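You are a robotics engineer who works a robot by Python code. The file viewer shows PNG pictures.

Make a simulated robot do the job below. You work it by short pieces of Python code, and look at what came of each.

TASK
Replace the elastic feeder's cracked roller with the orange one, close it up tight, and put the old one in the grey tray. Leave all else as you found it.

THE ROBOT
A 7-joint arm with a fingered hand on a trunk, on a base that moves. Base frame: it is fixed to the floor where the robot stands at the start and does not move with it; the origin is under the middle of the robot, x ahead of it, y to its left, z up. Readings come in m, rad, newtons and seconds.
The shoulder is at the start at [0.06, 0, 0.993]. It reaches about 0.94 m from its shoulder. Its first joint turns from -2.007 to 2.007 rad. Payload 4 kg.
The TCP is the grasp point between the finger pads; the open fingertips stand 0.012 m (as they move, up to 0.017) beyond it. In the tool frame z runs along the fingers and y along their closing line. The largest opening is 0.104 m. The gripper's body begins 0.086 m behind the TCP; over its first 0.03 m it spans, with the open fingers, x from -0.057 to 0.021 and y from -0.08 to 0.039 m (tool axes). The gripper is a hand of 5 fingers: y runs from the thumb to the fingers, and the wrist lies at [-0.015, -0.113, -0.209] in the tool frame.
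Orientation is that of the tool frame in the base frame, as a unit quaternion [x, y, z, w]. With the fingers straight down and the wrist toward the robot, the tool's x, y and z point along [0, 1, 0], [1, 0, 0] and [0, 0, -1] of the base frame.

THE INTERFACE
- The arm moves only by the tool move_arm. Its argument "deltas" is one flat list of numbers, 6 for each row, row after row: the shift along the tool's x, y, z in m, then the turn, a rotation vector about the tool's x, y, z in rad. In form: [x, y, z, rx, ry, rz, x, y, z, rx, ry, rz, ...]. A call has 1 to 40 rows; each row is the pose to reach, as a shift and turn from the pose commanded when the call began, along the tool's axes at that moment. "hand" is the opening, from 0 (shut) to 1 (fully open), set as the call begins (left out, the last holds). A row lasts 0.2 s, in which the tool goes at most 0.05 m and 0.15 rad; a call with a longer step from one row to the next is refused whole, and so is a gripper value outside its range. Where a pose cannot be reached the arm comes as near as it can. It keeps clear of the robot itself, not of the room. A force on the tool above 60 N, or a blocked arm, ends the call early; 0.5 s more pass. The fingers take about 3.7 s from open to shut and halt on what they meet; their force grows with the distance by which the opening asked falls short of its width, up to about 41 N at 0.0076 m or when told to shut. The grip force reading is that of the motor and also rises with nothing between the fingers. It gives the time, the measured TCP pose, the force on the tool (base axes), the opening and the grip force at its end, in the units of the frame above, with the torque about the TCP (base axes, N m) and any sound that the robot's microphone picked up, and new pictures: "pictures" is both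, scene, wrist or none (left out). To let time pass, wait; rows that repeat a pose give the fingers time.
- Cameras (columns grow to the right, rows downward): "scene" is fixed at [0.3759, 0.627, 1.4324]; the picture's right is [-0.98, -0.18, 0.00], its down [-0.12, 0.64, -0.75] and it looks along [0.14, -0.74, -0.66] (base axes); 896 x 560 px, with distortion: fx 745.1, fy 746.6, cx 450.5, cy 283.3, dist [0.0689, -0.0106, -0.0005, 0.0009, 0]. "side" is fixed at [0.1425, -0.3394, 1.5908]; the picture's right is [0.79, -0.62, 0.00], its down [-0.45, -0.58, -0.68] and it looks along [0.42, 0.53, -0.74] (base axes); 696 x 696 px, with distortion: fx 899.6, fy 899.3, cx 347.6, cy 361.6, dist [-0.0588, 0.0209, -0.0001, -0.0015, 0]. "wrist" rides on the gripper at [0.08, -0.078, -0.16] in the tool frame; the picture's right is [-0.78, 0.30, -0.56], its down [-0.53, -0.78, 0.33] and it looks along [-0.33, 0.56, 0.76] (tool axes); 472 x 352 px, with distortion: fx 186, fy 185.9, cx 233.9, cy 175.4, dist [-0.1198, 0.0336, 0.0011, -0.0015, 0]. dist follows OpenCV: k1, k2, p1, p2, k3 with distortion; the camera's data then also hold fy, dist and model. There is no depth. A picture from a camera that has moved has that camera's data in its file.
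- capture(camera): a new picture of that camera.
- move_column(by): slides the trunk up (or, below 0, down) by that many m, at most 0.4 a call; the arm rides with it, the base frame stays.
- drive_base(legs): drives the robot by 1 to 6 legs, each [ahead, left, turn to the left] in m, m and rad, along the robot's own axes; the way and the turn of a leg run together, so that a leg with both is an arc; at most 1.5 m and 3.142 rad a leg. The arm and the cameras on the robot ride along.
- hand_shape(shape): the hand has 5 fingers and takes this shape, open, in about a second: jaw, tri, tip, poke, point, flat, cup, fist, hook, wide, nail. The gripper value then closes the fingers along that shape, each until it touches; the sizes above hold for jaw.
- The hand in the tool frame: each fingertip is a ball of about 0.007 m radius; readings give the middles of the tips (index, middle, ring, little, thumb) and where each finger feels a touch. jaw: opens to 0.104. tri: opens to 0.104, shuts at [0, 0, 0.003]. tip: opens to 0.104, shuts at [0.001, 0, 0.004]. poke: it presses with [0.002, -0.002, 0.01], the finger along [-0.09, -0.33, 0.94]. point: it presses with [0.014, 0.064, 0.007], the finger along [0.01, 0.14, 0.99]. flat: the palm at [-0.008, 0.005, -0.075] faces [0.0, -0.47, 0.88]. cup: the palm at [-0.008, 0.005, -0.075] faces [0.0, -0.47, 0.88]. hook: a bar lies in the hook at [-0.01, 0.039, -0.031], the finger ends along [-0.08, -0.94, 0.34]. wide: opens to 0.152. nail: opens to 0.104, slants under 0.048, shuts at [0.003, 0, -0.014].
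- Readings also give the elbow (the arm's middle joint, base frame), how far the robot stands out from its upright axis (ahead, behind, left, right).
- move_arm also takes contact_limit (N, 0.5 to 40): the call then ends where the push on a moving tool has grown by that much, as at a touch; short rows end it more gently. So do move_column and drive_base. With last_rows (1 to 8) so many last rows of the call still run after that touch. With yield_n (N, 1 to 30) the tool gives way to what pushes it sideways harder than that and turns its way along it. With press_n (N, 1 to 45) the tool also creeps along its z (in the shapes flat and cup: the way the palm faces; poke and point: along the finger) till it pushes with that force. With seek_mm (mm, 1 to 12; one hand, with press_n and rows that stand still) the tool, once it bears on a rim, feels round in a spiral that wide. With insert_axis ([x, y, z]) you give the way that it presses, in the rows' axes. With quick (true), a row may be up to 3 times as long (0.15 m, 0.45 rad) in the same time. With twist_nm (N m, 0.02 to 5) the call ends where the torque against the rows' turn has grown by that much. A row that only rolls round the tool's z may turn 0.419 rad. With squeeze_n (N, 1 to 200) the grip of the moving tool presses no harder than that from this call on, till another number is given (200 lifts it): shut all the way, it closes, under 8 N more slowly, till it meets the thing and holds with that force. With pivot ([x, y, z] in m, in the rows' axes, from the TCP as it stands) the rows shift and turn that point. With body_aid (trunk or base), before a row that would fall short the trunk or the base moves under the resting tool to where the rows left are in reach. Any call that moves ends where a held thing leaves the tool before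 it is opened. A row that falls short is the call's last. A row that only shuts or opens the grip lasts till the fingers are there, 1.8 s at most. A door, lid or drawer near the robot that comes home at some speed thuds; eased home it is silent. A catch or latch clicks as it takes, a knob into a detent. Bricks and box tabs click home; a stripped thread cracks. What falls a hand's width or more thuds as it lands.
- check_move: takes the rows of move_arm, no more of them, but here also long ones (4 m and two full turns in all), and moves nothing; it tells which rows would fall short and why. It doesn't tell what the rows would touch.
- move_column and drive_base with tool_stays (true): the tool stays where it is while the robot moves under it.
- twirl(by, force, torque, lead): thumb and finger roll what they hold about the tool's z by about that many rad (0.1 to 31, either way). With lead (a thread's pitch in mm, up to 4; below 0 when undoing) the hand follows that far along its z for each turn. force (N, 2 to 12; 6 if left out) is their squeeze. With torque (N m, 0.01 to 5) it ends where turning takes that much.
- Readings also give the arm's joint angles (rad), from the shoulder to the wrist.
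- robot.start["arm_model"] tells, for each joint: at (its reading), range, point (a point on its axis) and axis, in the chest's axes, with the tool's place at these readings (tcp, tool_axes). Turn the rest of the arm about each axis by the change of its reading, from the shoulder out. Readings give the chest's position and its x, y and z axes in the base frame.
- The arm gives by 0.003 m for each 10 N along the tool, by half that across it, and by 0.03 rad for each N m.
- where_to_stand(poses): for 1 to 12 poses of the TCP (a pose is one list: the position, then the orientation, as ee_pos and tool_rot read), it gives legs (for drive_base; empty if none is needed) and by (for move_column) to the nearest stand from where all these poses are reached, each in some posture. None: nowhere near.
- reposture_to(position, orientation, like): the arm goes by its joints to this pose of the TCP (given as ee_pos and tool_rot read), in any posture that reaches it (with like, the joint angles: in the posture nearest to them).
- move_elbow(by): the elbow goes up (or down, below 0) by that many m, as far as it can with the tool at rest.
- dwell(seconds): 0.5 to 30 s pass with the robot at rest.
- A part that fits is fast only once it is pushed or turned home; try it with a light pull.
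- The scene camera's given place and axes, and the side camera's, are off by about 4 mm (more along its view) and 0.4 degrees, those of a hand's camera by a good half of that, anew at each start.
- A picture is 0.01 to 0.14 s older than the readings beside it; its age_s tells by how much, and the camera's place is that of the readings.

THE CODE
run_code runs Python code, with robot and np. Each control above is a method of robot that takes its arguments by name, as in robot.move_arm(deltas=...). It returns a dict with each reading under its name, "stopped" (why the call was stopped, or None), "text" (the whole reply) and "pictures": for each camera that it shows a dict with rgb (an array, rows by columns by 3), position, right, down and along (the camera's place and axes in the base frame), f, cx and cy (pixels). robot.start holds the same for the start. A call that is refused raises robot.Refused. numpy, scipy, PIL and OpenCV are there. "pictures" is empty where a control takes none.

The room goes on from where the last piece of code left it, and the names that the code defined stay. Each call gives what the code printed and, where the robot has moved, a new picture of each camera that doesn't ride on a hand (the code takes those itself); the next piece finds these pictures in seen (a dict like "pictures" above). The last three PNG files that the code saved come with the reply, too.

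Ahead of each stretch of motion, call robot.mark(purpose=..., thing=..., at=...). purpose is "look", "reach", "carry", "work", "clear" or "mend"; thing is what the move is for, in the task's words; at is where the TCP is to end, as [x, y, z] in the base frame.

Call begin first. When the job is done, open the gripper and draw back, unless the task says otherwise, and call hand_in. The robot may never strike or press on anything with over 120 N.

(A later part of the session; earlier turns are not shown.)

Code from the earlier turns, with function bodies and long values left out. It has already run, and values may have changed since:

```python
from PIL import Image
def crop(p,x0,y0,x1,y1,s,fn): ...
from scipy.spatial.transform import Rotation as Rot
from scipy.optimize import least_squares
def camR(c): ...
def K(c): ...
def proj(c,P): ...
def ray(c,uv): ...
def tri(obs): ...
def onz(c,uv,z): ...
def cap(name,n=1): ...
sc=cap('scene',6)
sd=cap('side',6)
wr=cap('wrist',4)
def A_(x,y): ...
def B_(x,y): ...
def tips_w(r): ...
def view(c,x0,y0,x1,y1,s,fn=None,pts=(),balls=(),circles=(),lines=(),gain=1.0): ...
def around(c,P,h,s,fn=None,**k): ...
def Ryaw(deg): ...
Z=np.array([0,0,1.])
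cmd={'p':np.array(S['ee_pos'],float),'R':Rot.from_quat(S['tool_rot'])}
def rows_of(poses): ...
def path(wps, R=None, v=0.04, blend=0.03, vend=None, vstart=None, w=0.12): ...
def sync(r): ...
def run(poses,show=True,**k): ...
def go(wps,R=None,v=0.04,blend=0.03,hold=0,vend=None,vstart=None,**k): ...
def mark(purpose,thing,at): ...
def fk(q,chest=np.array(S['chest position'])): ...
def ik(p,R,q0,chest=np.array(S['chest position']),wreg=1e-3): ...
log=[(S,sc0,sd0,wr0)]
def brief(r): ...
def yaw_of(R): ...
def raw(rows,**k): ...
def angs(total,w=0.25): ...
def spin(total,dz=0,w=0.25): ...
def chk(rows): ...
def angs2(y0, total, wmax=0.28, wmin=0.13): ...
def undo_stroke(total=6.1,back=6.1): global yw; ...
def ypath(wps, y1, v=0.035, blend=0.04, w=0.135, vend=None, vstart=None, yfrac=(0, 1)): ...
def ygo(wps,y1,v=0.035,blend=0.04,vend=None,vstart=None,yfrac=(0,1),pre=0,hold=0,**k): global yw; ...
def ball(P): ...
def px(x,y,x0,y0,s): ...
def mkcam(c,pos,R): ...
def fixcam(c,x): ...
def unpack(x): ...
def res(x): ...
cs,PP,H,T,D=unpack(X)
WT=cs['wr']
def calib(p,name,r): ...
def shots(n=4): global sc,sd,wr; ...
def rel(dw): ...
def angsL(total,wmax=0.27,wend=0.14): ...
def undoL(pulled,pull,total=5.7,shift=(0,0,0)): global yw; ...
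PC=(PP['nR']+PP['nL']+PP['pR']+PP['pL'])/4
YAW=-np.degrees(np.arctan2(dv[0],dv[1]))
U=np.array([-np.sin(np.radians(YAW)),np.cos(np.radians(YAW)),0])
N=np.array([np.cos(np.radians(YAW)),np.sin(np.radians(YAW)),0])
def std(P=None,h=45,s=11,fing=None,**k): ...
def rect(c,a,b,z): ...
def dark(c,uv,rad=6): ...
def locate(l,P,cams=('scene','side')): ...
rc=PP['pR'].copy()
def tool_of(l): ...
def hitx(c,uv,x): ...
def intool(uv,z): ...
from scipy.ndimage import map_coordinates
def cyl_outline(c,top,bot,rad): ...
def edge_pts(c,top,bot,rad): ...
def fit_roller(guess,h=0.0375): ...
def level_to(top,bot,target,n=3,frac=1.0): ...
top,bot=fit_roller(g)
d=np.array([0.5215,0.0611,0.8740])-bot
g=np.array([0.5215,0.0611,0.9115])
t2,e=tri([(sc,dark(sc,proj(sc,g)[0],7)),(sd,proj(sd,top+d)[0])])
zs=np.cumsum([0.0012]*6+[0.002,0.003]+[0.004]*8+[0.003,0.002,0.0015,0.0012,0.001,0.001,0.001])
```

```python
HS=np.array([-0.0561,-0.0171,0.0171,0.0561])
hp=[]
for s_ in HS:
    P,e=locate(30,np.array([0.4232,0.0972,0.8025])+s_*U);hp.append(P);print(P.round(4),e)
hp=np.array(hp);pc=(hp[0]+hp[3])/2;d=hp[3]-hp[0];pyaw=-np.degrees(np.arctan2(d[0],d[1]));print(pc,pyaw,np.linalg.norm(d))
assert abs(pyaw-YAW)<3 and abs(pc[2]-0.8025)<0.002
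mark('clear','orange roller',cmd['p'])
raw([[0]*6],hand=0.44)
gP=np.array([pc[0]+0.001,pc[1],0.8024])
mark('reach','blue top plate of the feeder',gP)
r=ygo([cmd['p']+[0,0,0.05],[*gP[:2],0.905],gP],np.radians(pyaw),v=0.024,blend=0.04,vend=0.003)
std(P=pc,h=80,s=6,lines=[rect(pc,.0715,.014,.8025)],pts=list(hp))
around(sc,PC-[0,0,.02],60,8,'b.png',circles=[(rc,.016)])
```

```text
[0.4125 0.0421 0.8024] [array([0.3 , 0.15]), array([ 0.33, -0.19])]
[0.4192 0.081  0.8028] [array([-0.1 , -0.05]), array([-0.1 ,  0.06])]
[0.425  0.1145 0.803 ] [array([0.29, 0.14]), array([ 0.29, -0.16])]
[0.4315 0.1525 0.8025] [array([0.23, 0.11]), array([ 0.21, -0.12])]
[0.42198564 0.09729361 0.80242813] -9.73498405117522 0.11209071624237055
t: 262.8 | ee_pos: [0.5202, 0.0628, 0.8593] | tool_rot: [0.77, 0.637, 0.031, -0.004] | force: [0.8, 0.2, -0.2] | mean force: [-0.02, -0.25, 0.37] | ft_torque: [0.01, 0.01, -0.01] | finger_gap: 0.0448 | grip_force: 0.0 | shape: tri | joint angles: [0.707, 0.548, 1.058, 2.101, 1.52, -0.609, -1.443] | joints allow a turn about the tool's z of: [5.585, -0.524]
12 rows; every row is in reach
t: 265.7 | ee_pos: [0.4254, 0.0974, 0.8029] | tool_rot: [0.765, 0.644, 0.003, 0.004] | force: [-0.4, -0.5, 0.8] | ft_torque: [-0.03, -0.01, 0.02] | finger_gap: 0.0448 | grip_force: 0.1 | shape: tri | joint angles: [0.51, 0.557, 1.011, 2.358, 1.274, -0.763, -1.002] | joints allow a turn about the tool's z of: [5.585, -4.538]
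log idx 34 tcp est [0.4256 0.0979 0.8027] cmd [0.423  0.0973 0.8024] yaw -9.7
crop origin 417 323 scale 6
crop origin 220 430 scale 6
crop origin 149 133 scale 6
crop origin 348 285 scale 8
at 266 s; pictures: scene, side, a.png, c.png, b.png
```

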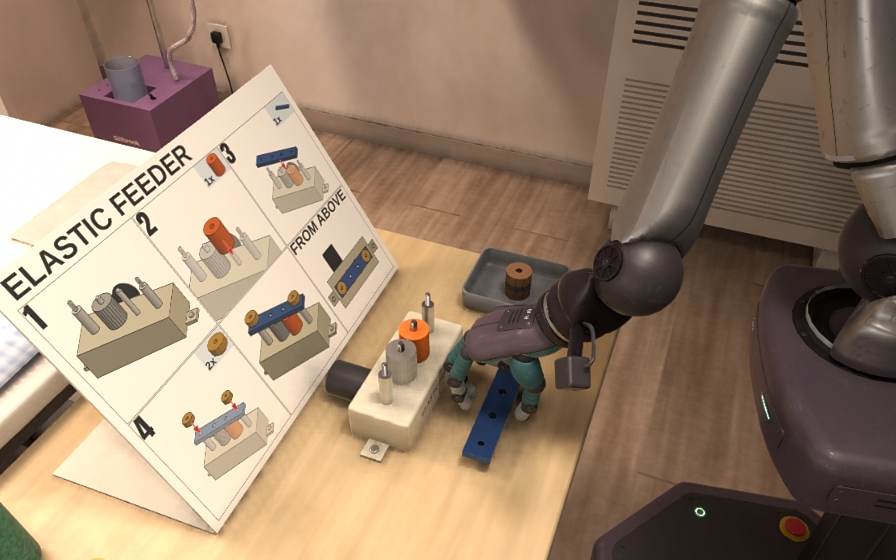

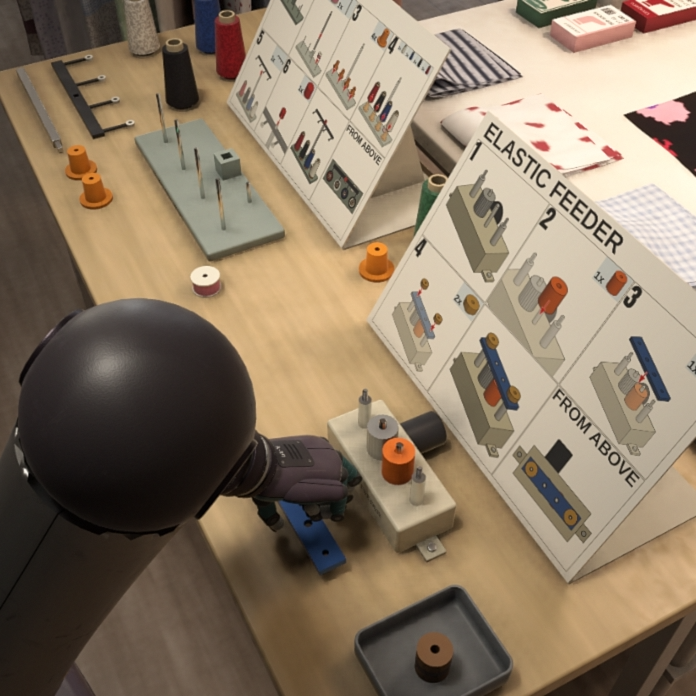

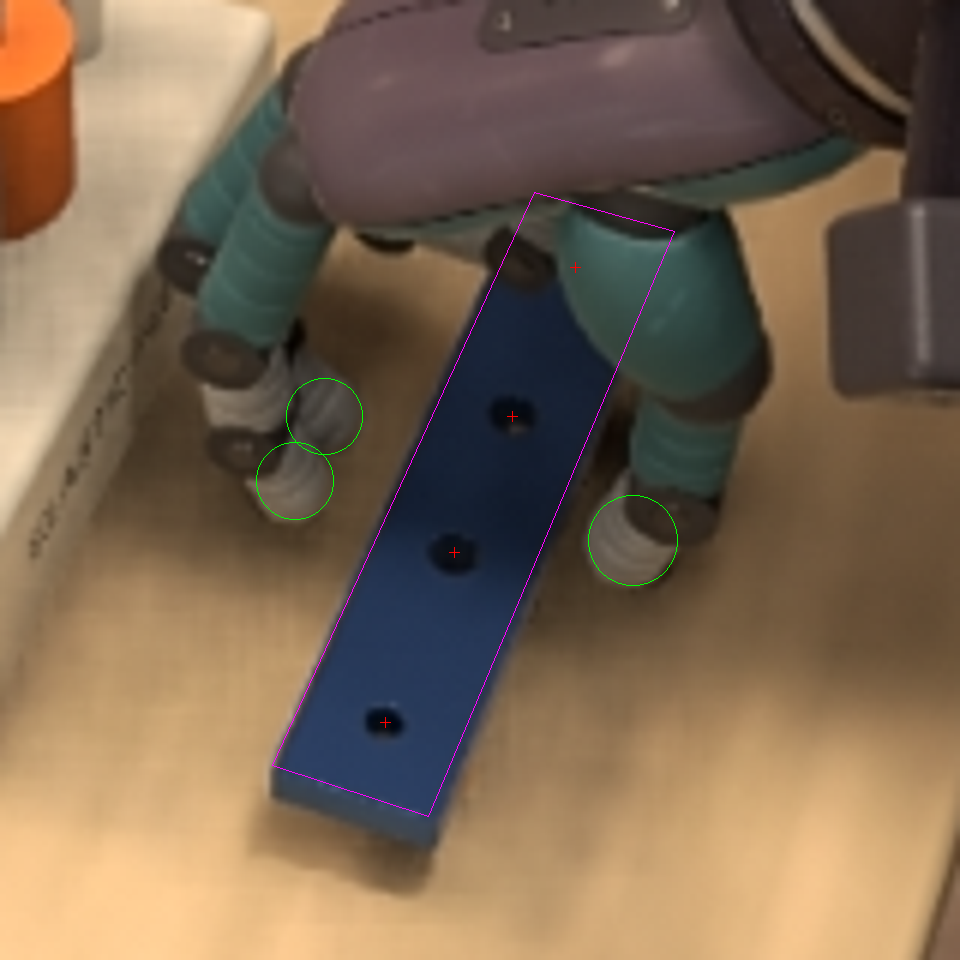

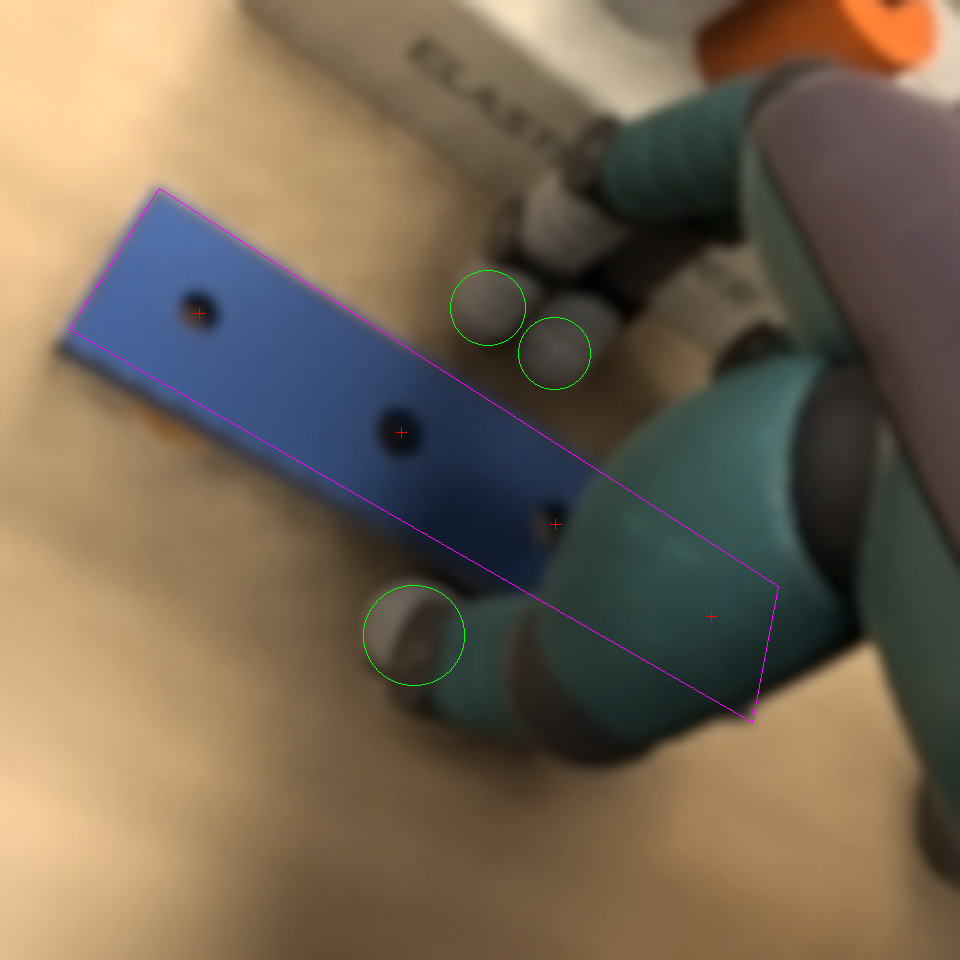

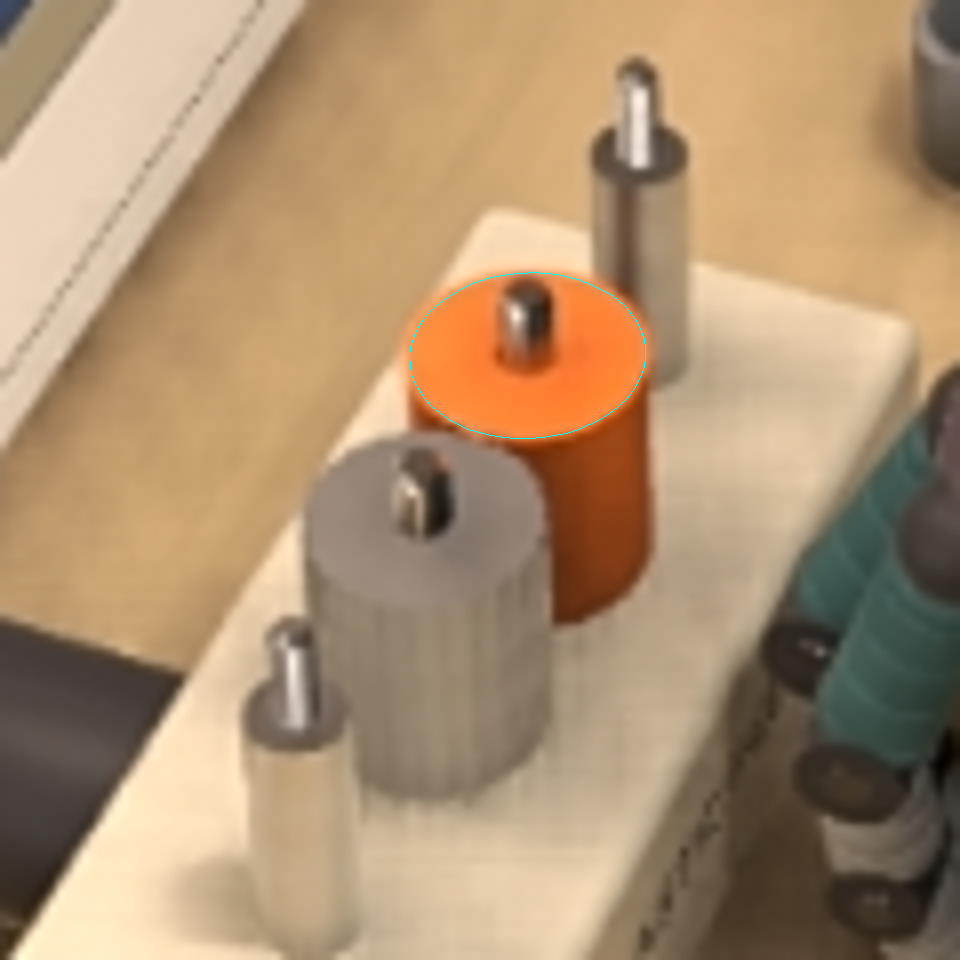

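```python
raw([rel([-0.002,-0.0002,-0.0002]),rel([-0.0036,-0.0004,-0.0004])],hand=0.34)
w=cap('wrist',3)
a=intool(dark(w,proj(WT,[0.017,0,0])[0],7),0.0);print('inner hole in tool',a)
if abs(a[1])>0.0012: raw([[0,a[1],0,0,0,0]])
r=raw([[0]*6],hand=0.0,squeeze_n=7.5)
assert 0.022<r['finger_gap']<0.032 and np.linalg.norm(r['force'])<5
mark('carry','blue top plate of the feeder',PC)
r=ygo([cmd['p']+[0,0,0.11],PC+[0,0,0.044],PC+[0,0,0.020]],np.radians(YAW),v=0.022,blend=0.04,vend=0.003,vstart=0.005)
std(P=PC+[0,0,.01],h=80,s=6,lines=[rect(PC,.0715,.014,.892)],pts=[PC+[0,0,.02]+s_*U for s_ in HS])
```

```text
t: 266.7 | ee_pos: [0.4197, 0.0976, 0.8005] | tool_rot: [0.765, 0.644, 0.004, 0.004] | force: [0.7, 0.1, 0.4] | ft_torque: [0.01, -0.01, 0.03] | finger_gap: 0.0358 | grip_force: 0.0 | shape: tri | joint angles: [0.51, 0.553, 1.012, 2.374, 1.264, -0.766, -0.983] | joints allow a turn about the tool's z of: [5.585, -4.538]
inner hole in tool [0.01739598 0.00230616 0.        ]
t: 267.9 | ee_pos: [0.4217, 0.0969, 0.8015] | tool_rot: [0.765, 0.644, 0.004, 0.004] | force: [0.2, 0.4, -0.1] | ft_torque: [0.01, 0.01, 0.0] | finger_gap: 0.0333 | grip_force: 0.0 | shape: tri | joint angles: [0.51, 0.553, 1.011, 2.367, 1.265, -0.764, -0.99] | joints allow a turn about the tool's z of: [5.585, -4.538]
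t: 269.4 | ee_pos: [0.4219, 0.0955, 0.8011] | tool_rot: [0.765, 0.644, 0.004, 0.004] | force: [0.7, 0.4, 0.2] | mean force: [0.3, -0.16, 0.05] | ft_torque: [0.03, 0.05, -0.02] | finger_gap: 0.0267 | grip_force: 7.4 | shape: tri | touch: [[0.0078, 0.0152, 0.0028], [-0.0089, 0.0151, 0.0041], -, -, [0.0002, -0.0151, 0.0029]] | joint angles: [0.508, 0.557, 1.009, 2.367, 1.262, -0.766, -0.988] | joints allow a turn about the tool's z of: [5.585, -4.538]
13 rows; every row is in reach
t: 272.5 | ee_pos: [0.5258, 0.0779, 0.8923] | tool_rot: [0.768, 0.64, 0.001, 0.003] | force: [-0.2, 0.2, -1.0] | ft_torque: [0.02, 0.03, 0.02] | finger_gap: 0.0267 | grip_force: 7.6 | shape: tri | touch: [[0.0073, 0.0146, 0.0032], [-0.0094, 0.0157, 0.0039], -, -, [0.0002, -0.0158, 0.0032]] | joint angles: [0.667, 0.487, 1.096, 2.018, 1.778, -0.688, -1.672] | joints allow a turn about the tool's z of: [5.585, -0.873]
log idx 35 tcp est [0.5256 0.0781 0.8923] cmd [0.5246 0.0779 0.892 ] yaw -10.5
crop origin 327 245 scale 6
crop origin 311 346 scale 6
crop origin 144 132 scale 6
at 272 s; pictures: scene, side, a.png, b.png, c.png
```

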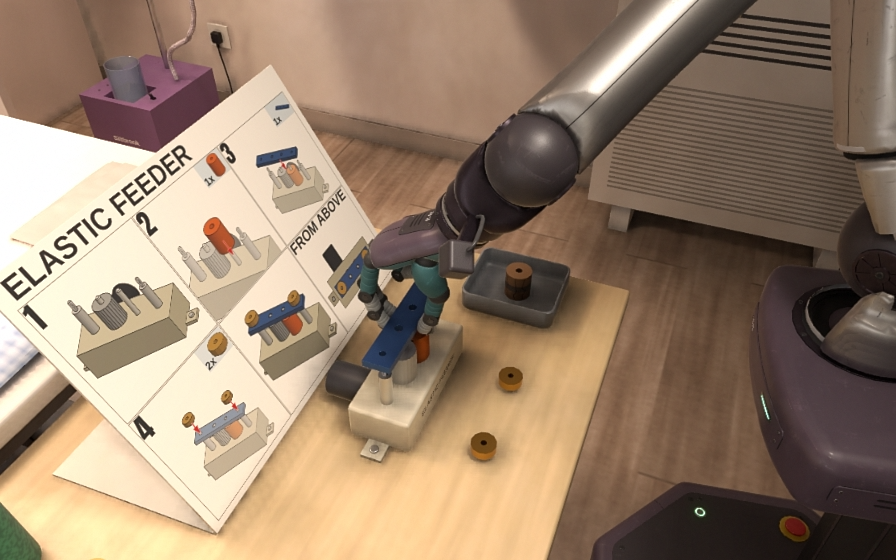

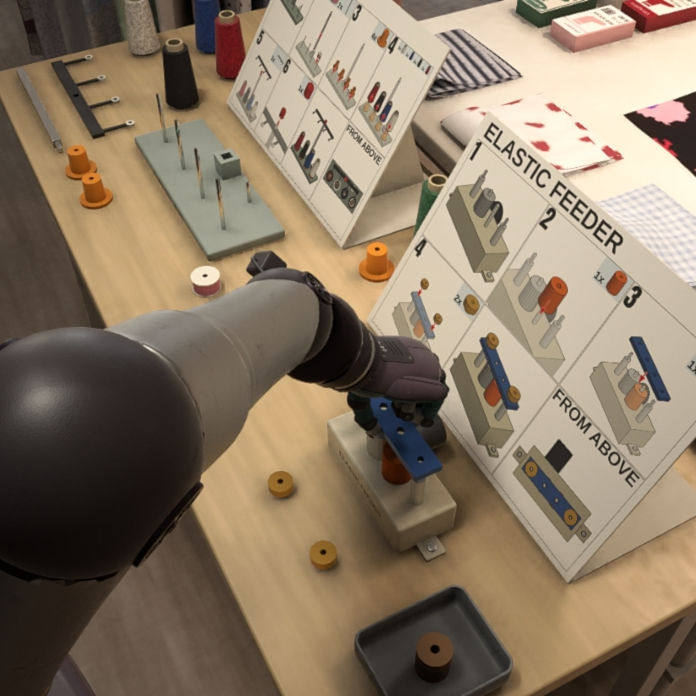

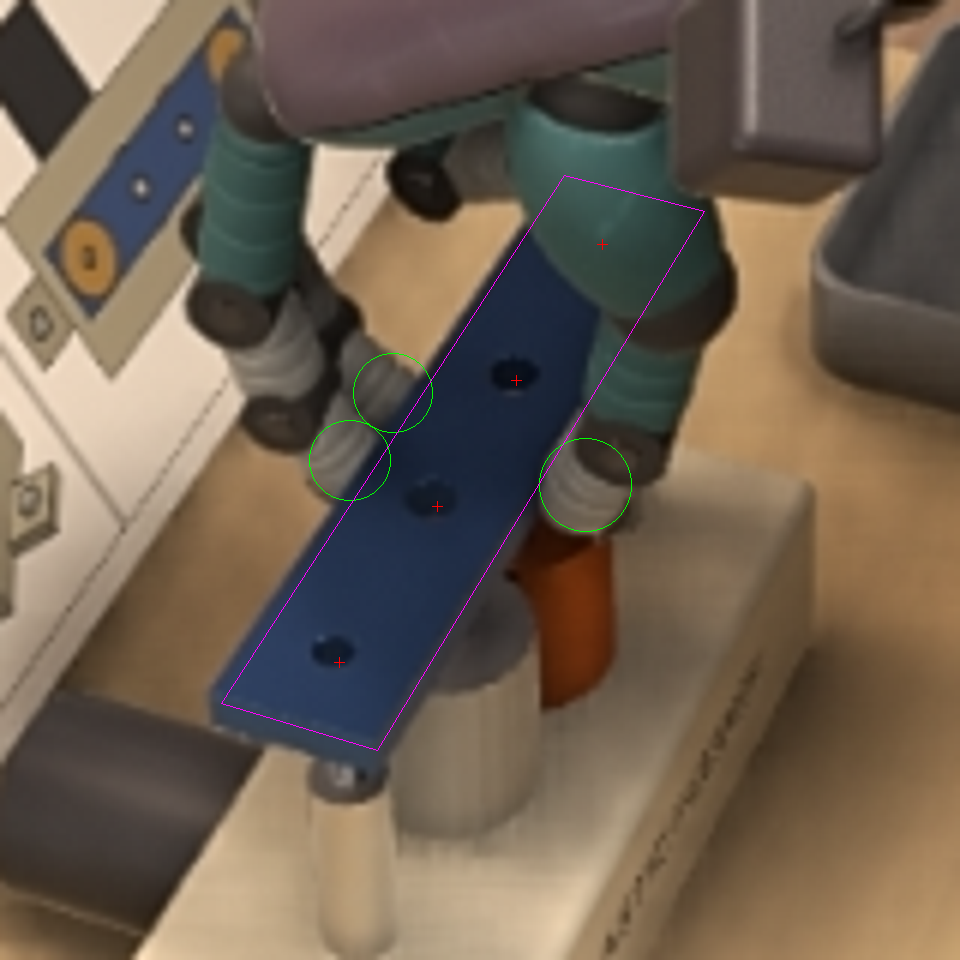

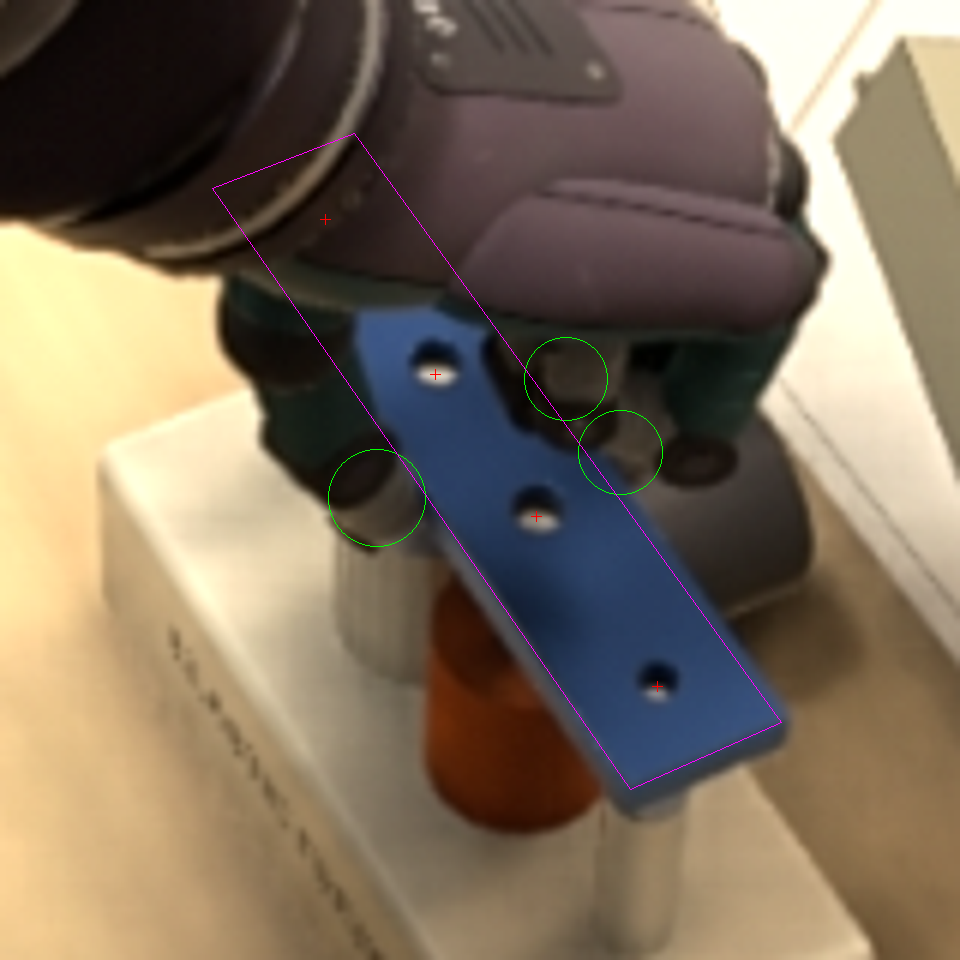

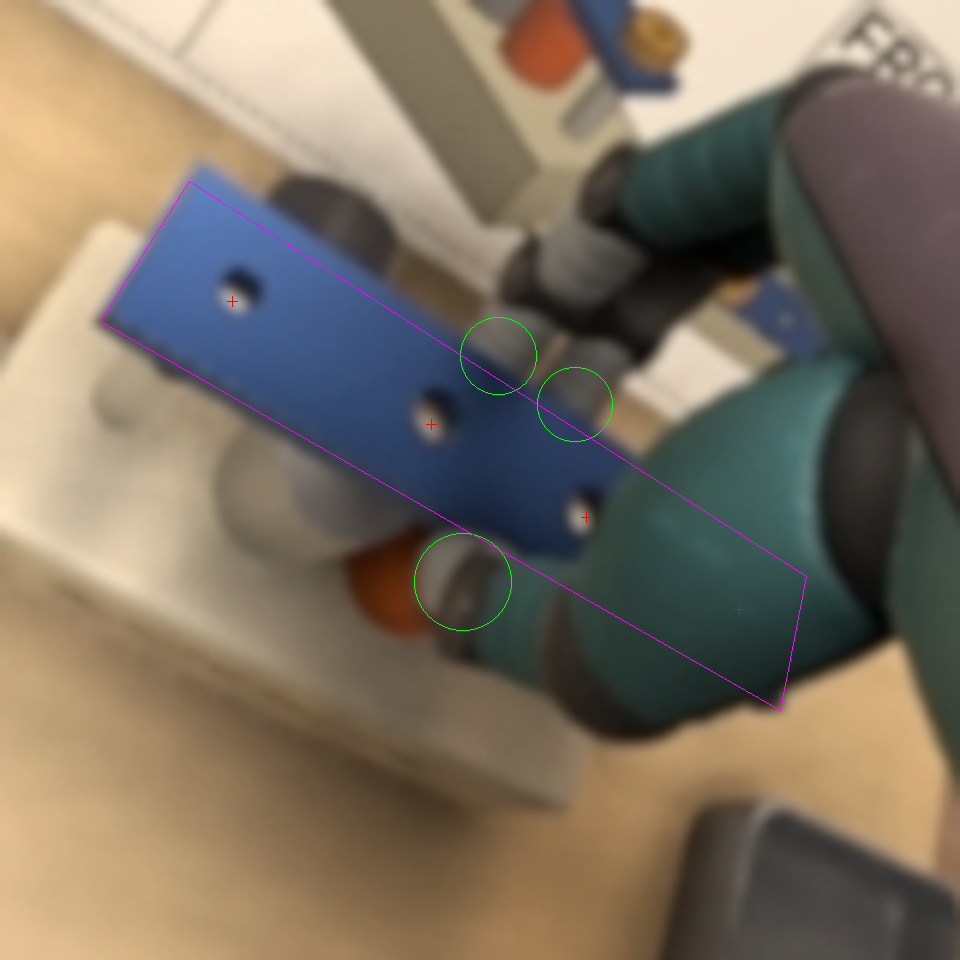

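```python
def hole(c,uv,rad=6.5):
    im=c['rgb'].astype(float);uv=np.array(uv,float)
    # radial edge search in brightness difference from the surrounding blue
    g=im.mean(2)
    for it in range(3):
        P=[]
        for th in np.linspace(0,2*np.pi,32,endpoint=False):
            d=np.array([np.cos(th),np.sin(th)*0.8]);s=np.arange(rad,0.5,-.1)
            v=map_coordinates(g,[uv[1]+s*d[1],uv[0]+s*d[0]],order=3);dv=np.abs(v-v[:6].mean())
            pk=np.argmax((dv[:-1]>3)&(np.diff(dv)<0)) or len(dv)-1
            if dv[pk]<3: continue
            k=np.argmax(dv>dv[pk]/2);P.append(uv+s[k]*d)
        P=np.array(P);f=lambda x:np.hypot(P[:,0]-x[0],(P[:,1]-x[1])/x[3])-x[2]
        x=least_squares(f,[*uv,3.5,.75],loss='soft_l1',f_scale=.2).x;uv=x[:2]
    return uv
def fit_plate(g,obs=(('sc',1),('sc',2),('sc',3),('sd',0),('sd',1),('sd',2))):
    cams={'sc':sc,'sd':sd};O=[(cams[n],i,hole(cams[n],proj(cams[n],g+HS[i]*U)[0])) for n,i in obs]
    def f(x): return np.concatenate([proj(c,g+x[:3]+HS[i]*(U+x[3]*N+x[4]*Z))[0]-uv for c,i,uv in O])
    s=least_squares(f,np.zeros(5),x_scale=1e-3);c=g+s.x[:3]
    print('plate centre',c.round(4),'dN,dU mm',round((c-PC)@N*1e3,2),round((c-PC)@U*1e3,2),'left end dN,dz mm',(s.x[3:]*56).round(2),'res',s.fun.round(1));return c,s.x[3],s.x[4]
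c,a,b=fit_plate(PC+[0.0007,0,.0215])
c1=calib(log[24][1],'scene',None);c2=calib(log[24][2],'side',None)
ims=[]
for k in ('nR','nL'):
    for cc in (c1,c2):
        B=np.array([*PP[k][:2],0.864])
        ims.append(around(cc,B+[0,0,.005],15,16,None,circles=[(B,.0065),(B+[0,0,.015],.002)],gain=1.0 if cc is c1 else 1.3))
W=Image.new('RGB',(960,960))
for i,im in enumerate(ims): W.paste(im,(i%2*480,i//2*480))
W.save('a.png')
print([(round((PP[k]-PC)@N*1e3,2),round((PP[k]-PC)@U*1e3,2)) for k in PP])
```

```text
plate centre [0.5252 0.0785 0.8939] dN,dU mm 0.5 0.65 left end dN,dz mm [0.12 1.58] res [-0.1 -0.   0.3  0.2  0.  -0.  -0.1  0.   0.1 -0.1  0.3 -0.1]
crop origin 412 286 scale 16
crop origin 404 459 scale 16
crop origin 370 356 scale 16
crop origin 350 382 scale 16
[(np.float64(-0.08), np.float64(-56.19)), (np.float64(-0.08), np.float64(56.01)), (np.float64(0.05), np.float64(-17.05)), (np.float64(0.12), np.float64(17.22))]
at 272 s; pictures: a.png
```

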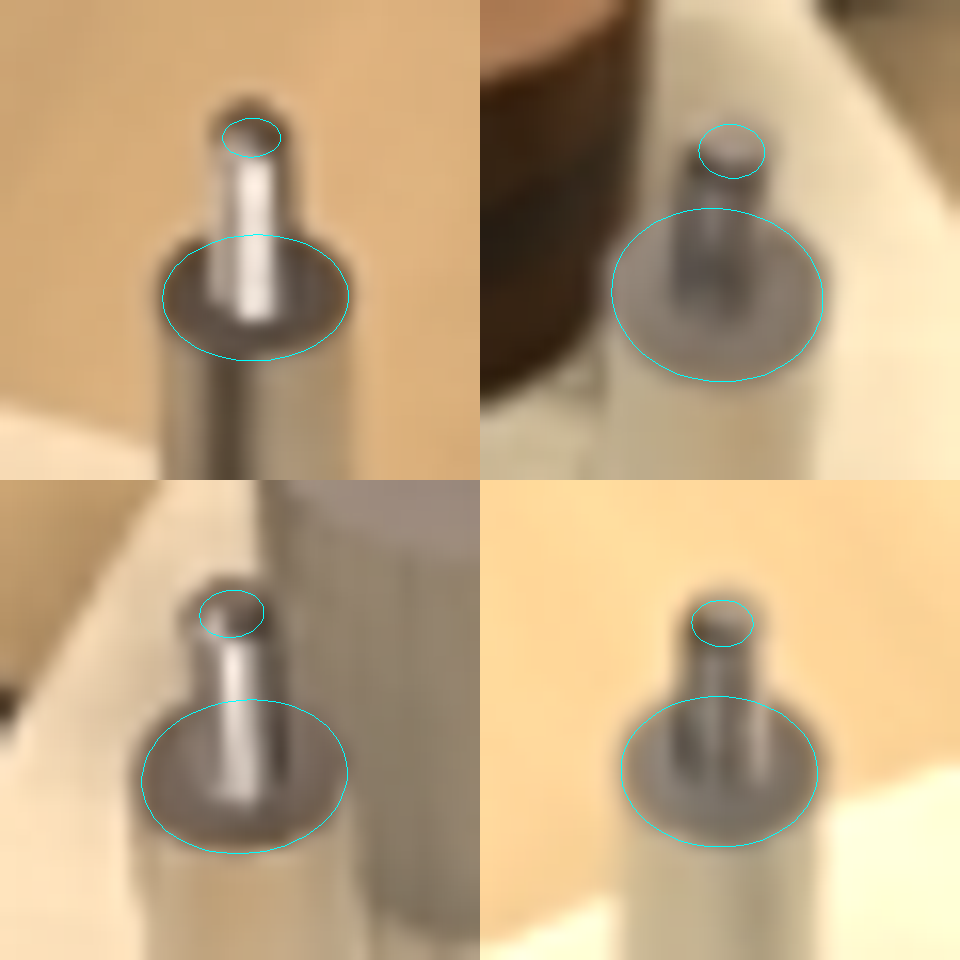

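```python
def plate_to(c,a,b,target,n=4):
    u=U+a*N+b*Z;u/=np.linalg.norm(u);dR=Rot.from_rotvec(np.cross(u,U))
    dp=(target-dR.apply(c-wr['tcp']))-wr['tcp']
    rv=(cmd['R'].inv()*dR*cmd['R']).as_rotvec();dt=cmd['R'].inv().apply(dp)
    return raw([list(dt*k/n)+list(rv*k/n) for k in range(1,n+1)])
plate_to(c,a,b,PC+[0,0,0.018])
std(P=PC+[0,0,.01],h=80,s=6,lines=[rect(PC,.0715,.015,.890)],pts=[PC+[0,0,.018]+s_*U for s_ in HS])
c,a,b=fit_plate(PC+[0,0,.018])
```

```text
t: 273.8 | ee_pos: [0.5234, 0.0782, 0.8876] | tool_rot: [0.769, 0.639, -0.009, 0.011] | force: [-1.2, 0.0, -1.0] | ft_torque: [0.01, 0.01, -0.04] | finger_gap: 0.0267 | grip_force: 7.7 | shape: tri | touch: [[0.0088, 0.0151, 0.0028], [-0.009, 0.0147, 0.0046], -, -, [0.0001, -0.0148, 0.0032]] | joint angles: [0.635, 0.494, 1.077, 2.018, 1.756, -0.717, -1.653] | joints allow a turn about the tool's z of: [5.585, -0.873]
log idx 36 tcp est [0.5233 0.0778 0.8875] cmd [0.524  0.0774 0.8881] yaw -10.5
crop origin 327 245 scale 6
crop origin 311 346 scale 6
crop origin 146 129 scale 6
plate centre [0.5243 0.0782 0.8889] dN,dU mm -0.37 0.17 left end dN,dz mm [0.29 0.14] res [-0.   0.1  0.5  0.2 -0.1 -0.  -0.1  0.   0.2 -0.1  0.2 -0.1]
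at 274 s; pictures: scene, side, a.png, b.png, c.png
```

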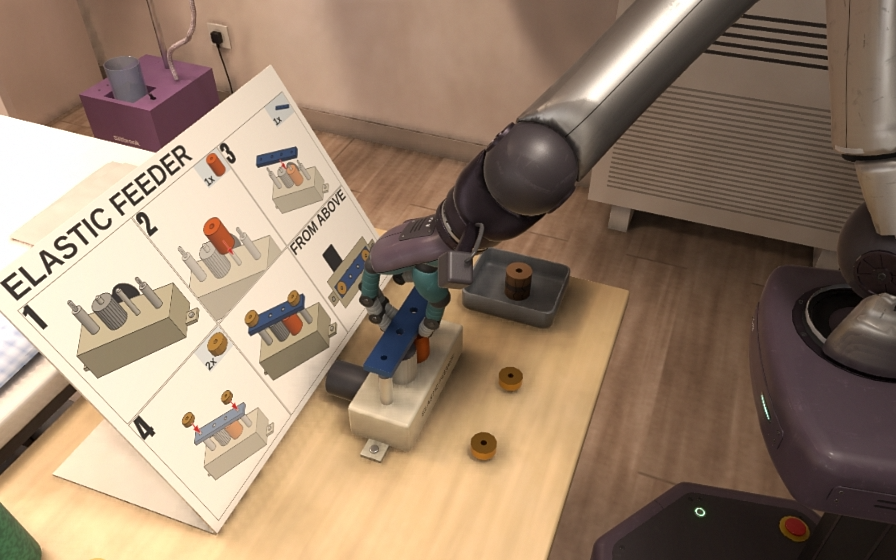

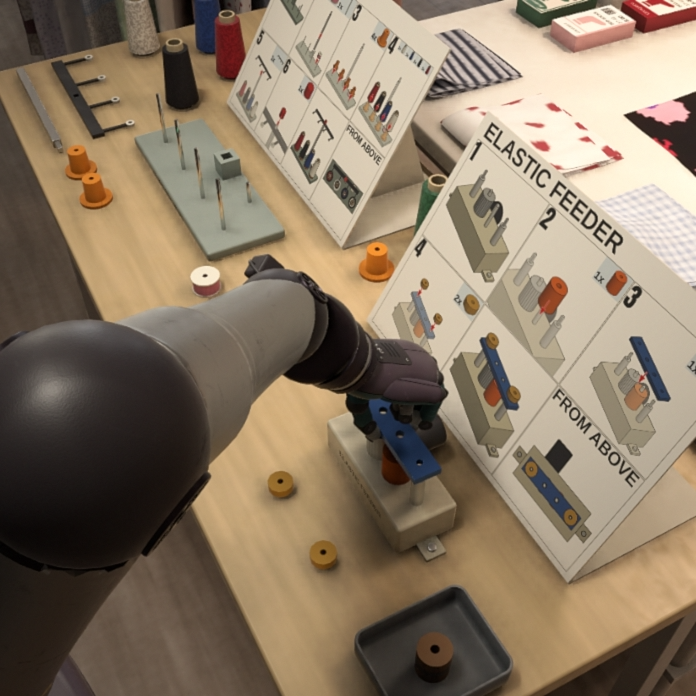

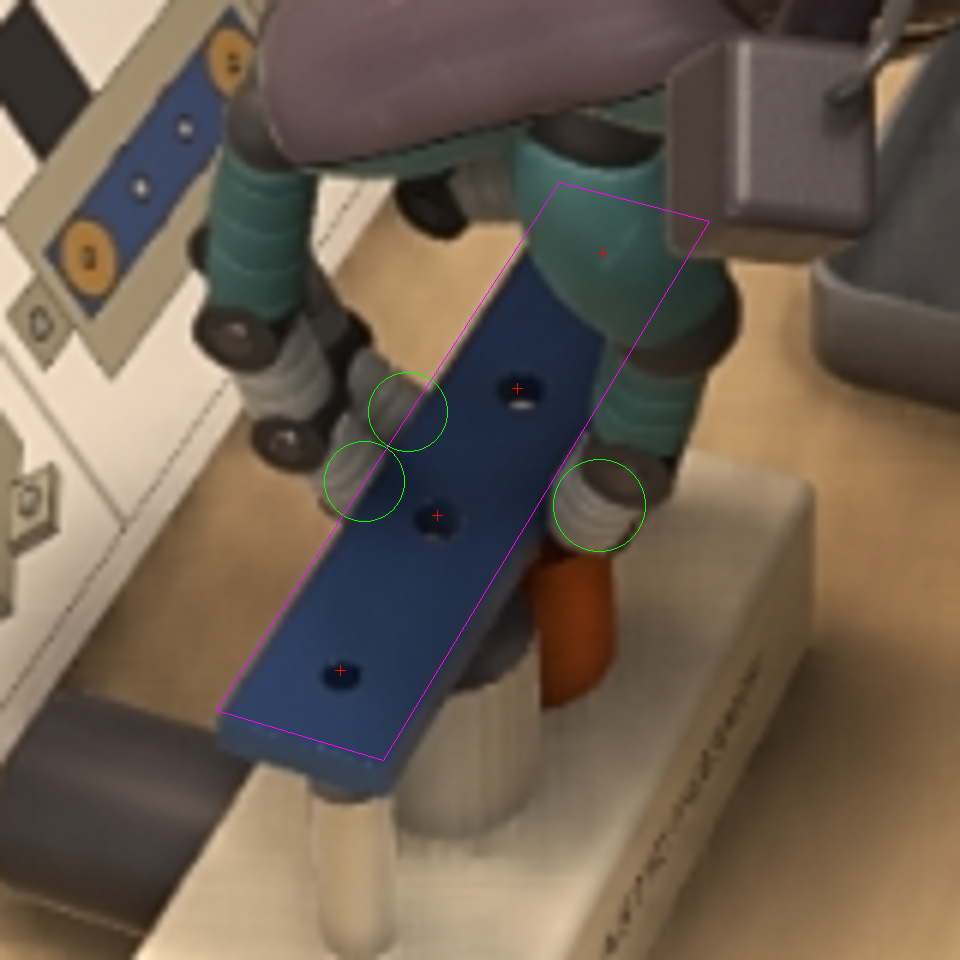

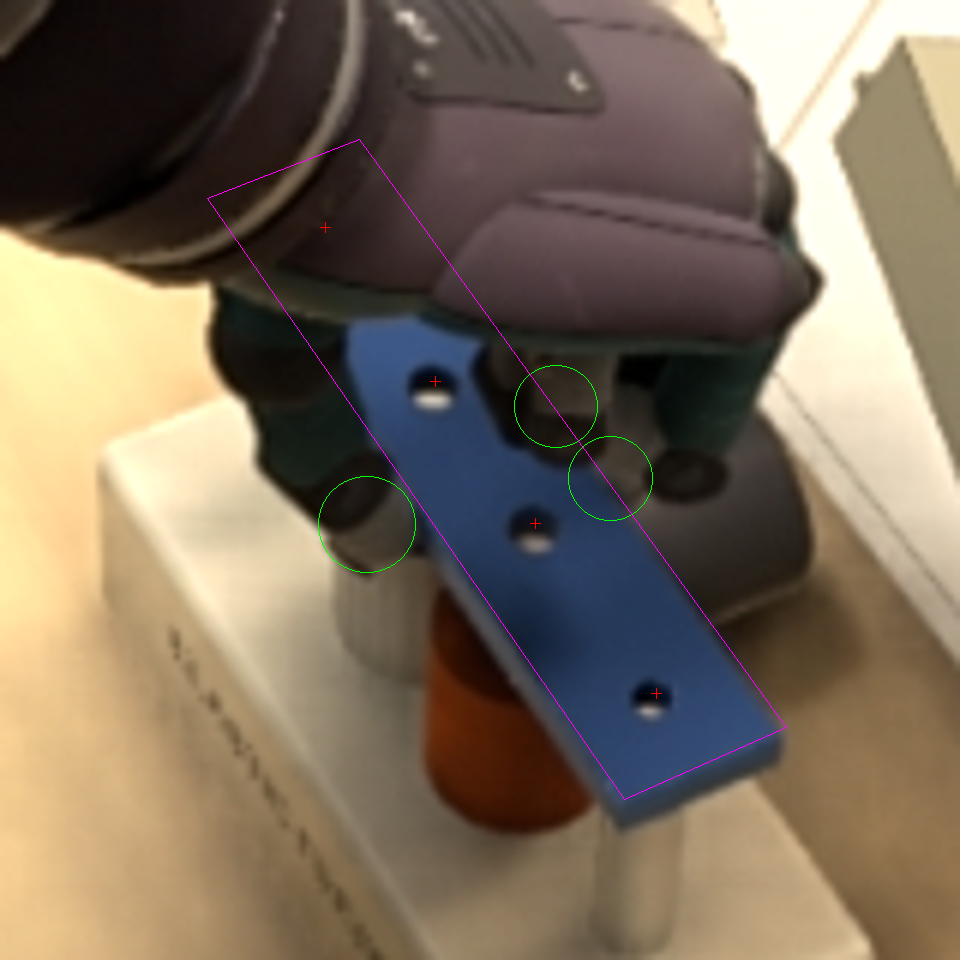

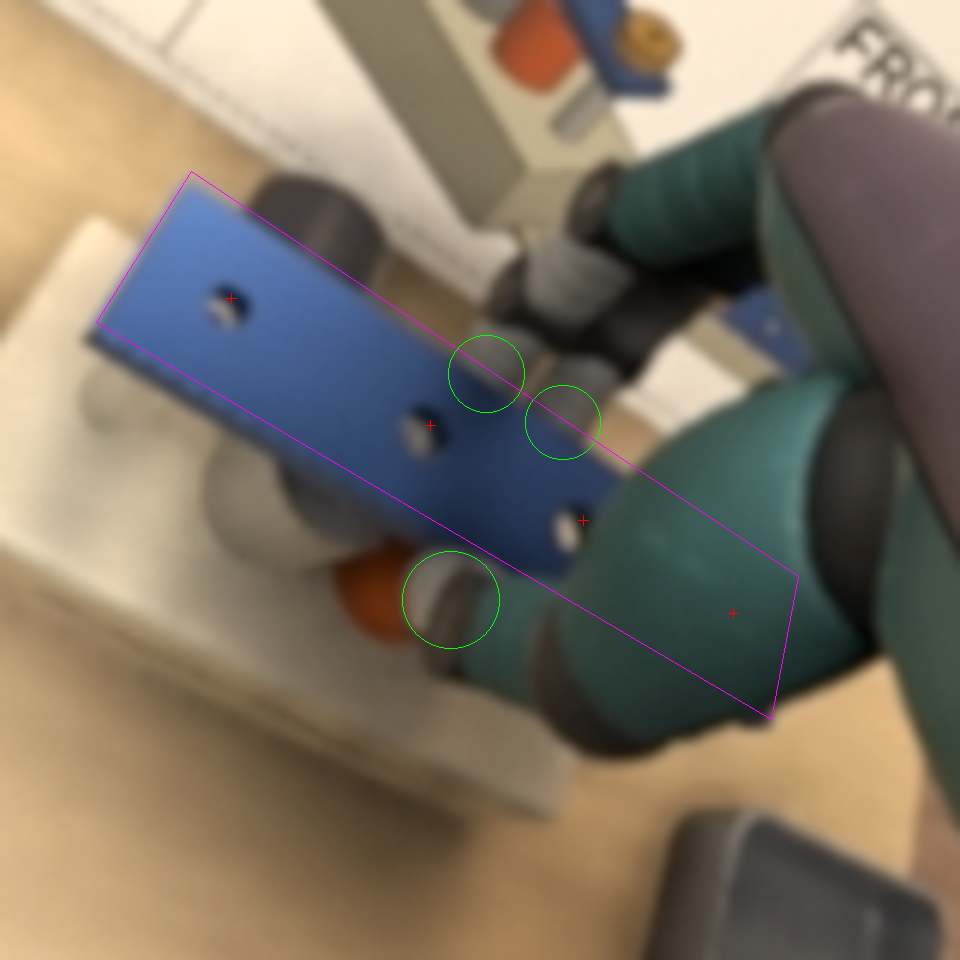

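```python
mark('work','blue top plate of the feeder',PC)
zs=np.cumsum([0.001]*4+[0.0015]*8+[0.001]*4);print(zs[-1])
r=raw([rel(0.0002*N+[0,0,-z]) for z in zs],contact_limit=3.0)
std(P=PC,h=80,s=6,lines=[rect(PC,.0715,.015,.872)],pts=[PC+s_*U for s_ in HS])
```

```text
0.02
t: 277.8 | ee_pos: [0.5241, 0.0787, 0.8711] | tool_rot: [0.769, 0.639, -0.009, 0.011] | force: [0.7, -1.3, 1.7] | ft_torque: [0.01, -0.03, 0.02] | finger_gap: 0.027 | grip_force: 8.0 | shape: tri | touch: [[0.0088, 0.0147, 0.0036], [-0.0093, 0.0147, 0.0042], -, -, [-0.0004, -0.0153, 0.003]] | joint angles: [0.593, 0.531, 1.031, 2.032, 1.677, -0.71, -1.58] | joints allow a turn about the tool's z of: [5.585, -0.873] | stopped in row 16: the force on the tool changed by as much as was asked; the commanded pose now lies on the row's line, as far along as the tool got
log idx 37 tcp est [0.5241 0.0792 0.8707] cmd [0.5241 0.0787 0.8711] yaw -10.5
crop origin 327 252 scale 6
crop origin 311 352 scale 6
crop origin 151 129 scale 6
at 278 s; pictures: scene, side, a.png, b.png, c.png
```

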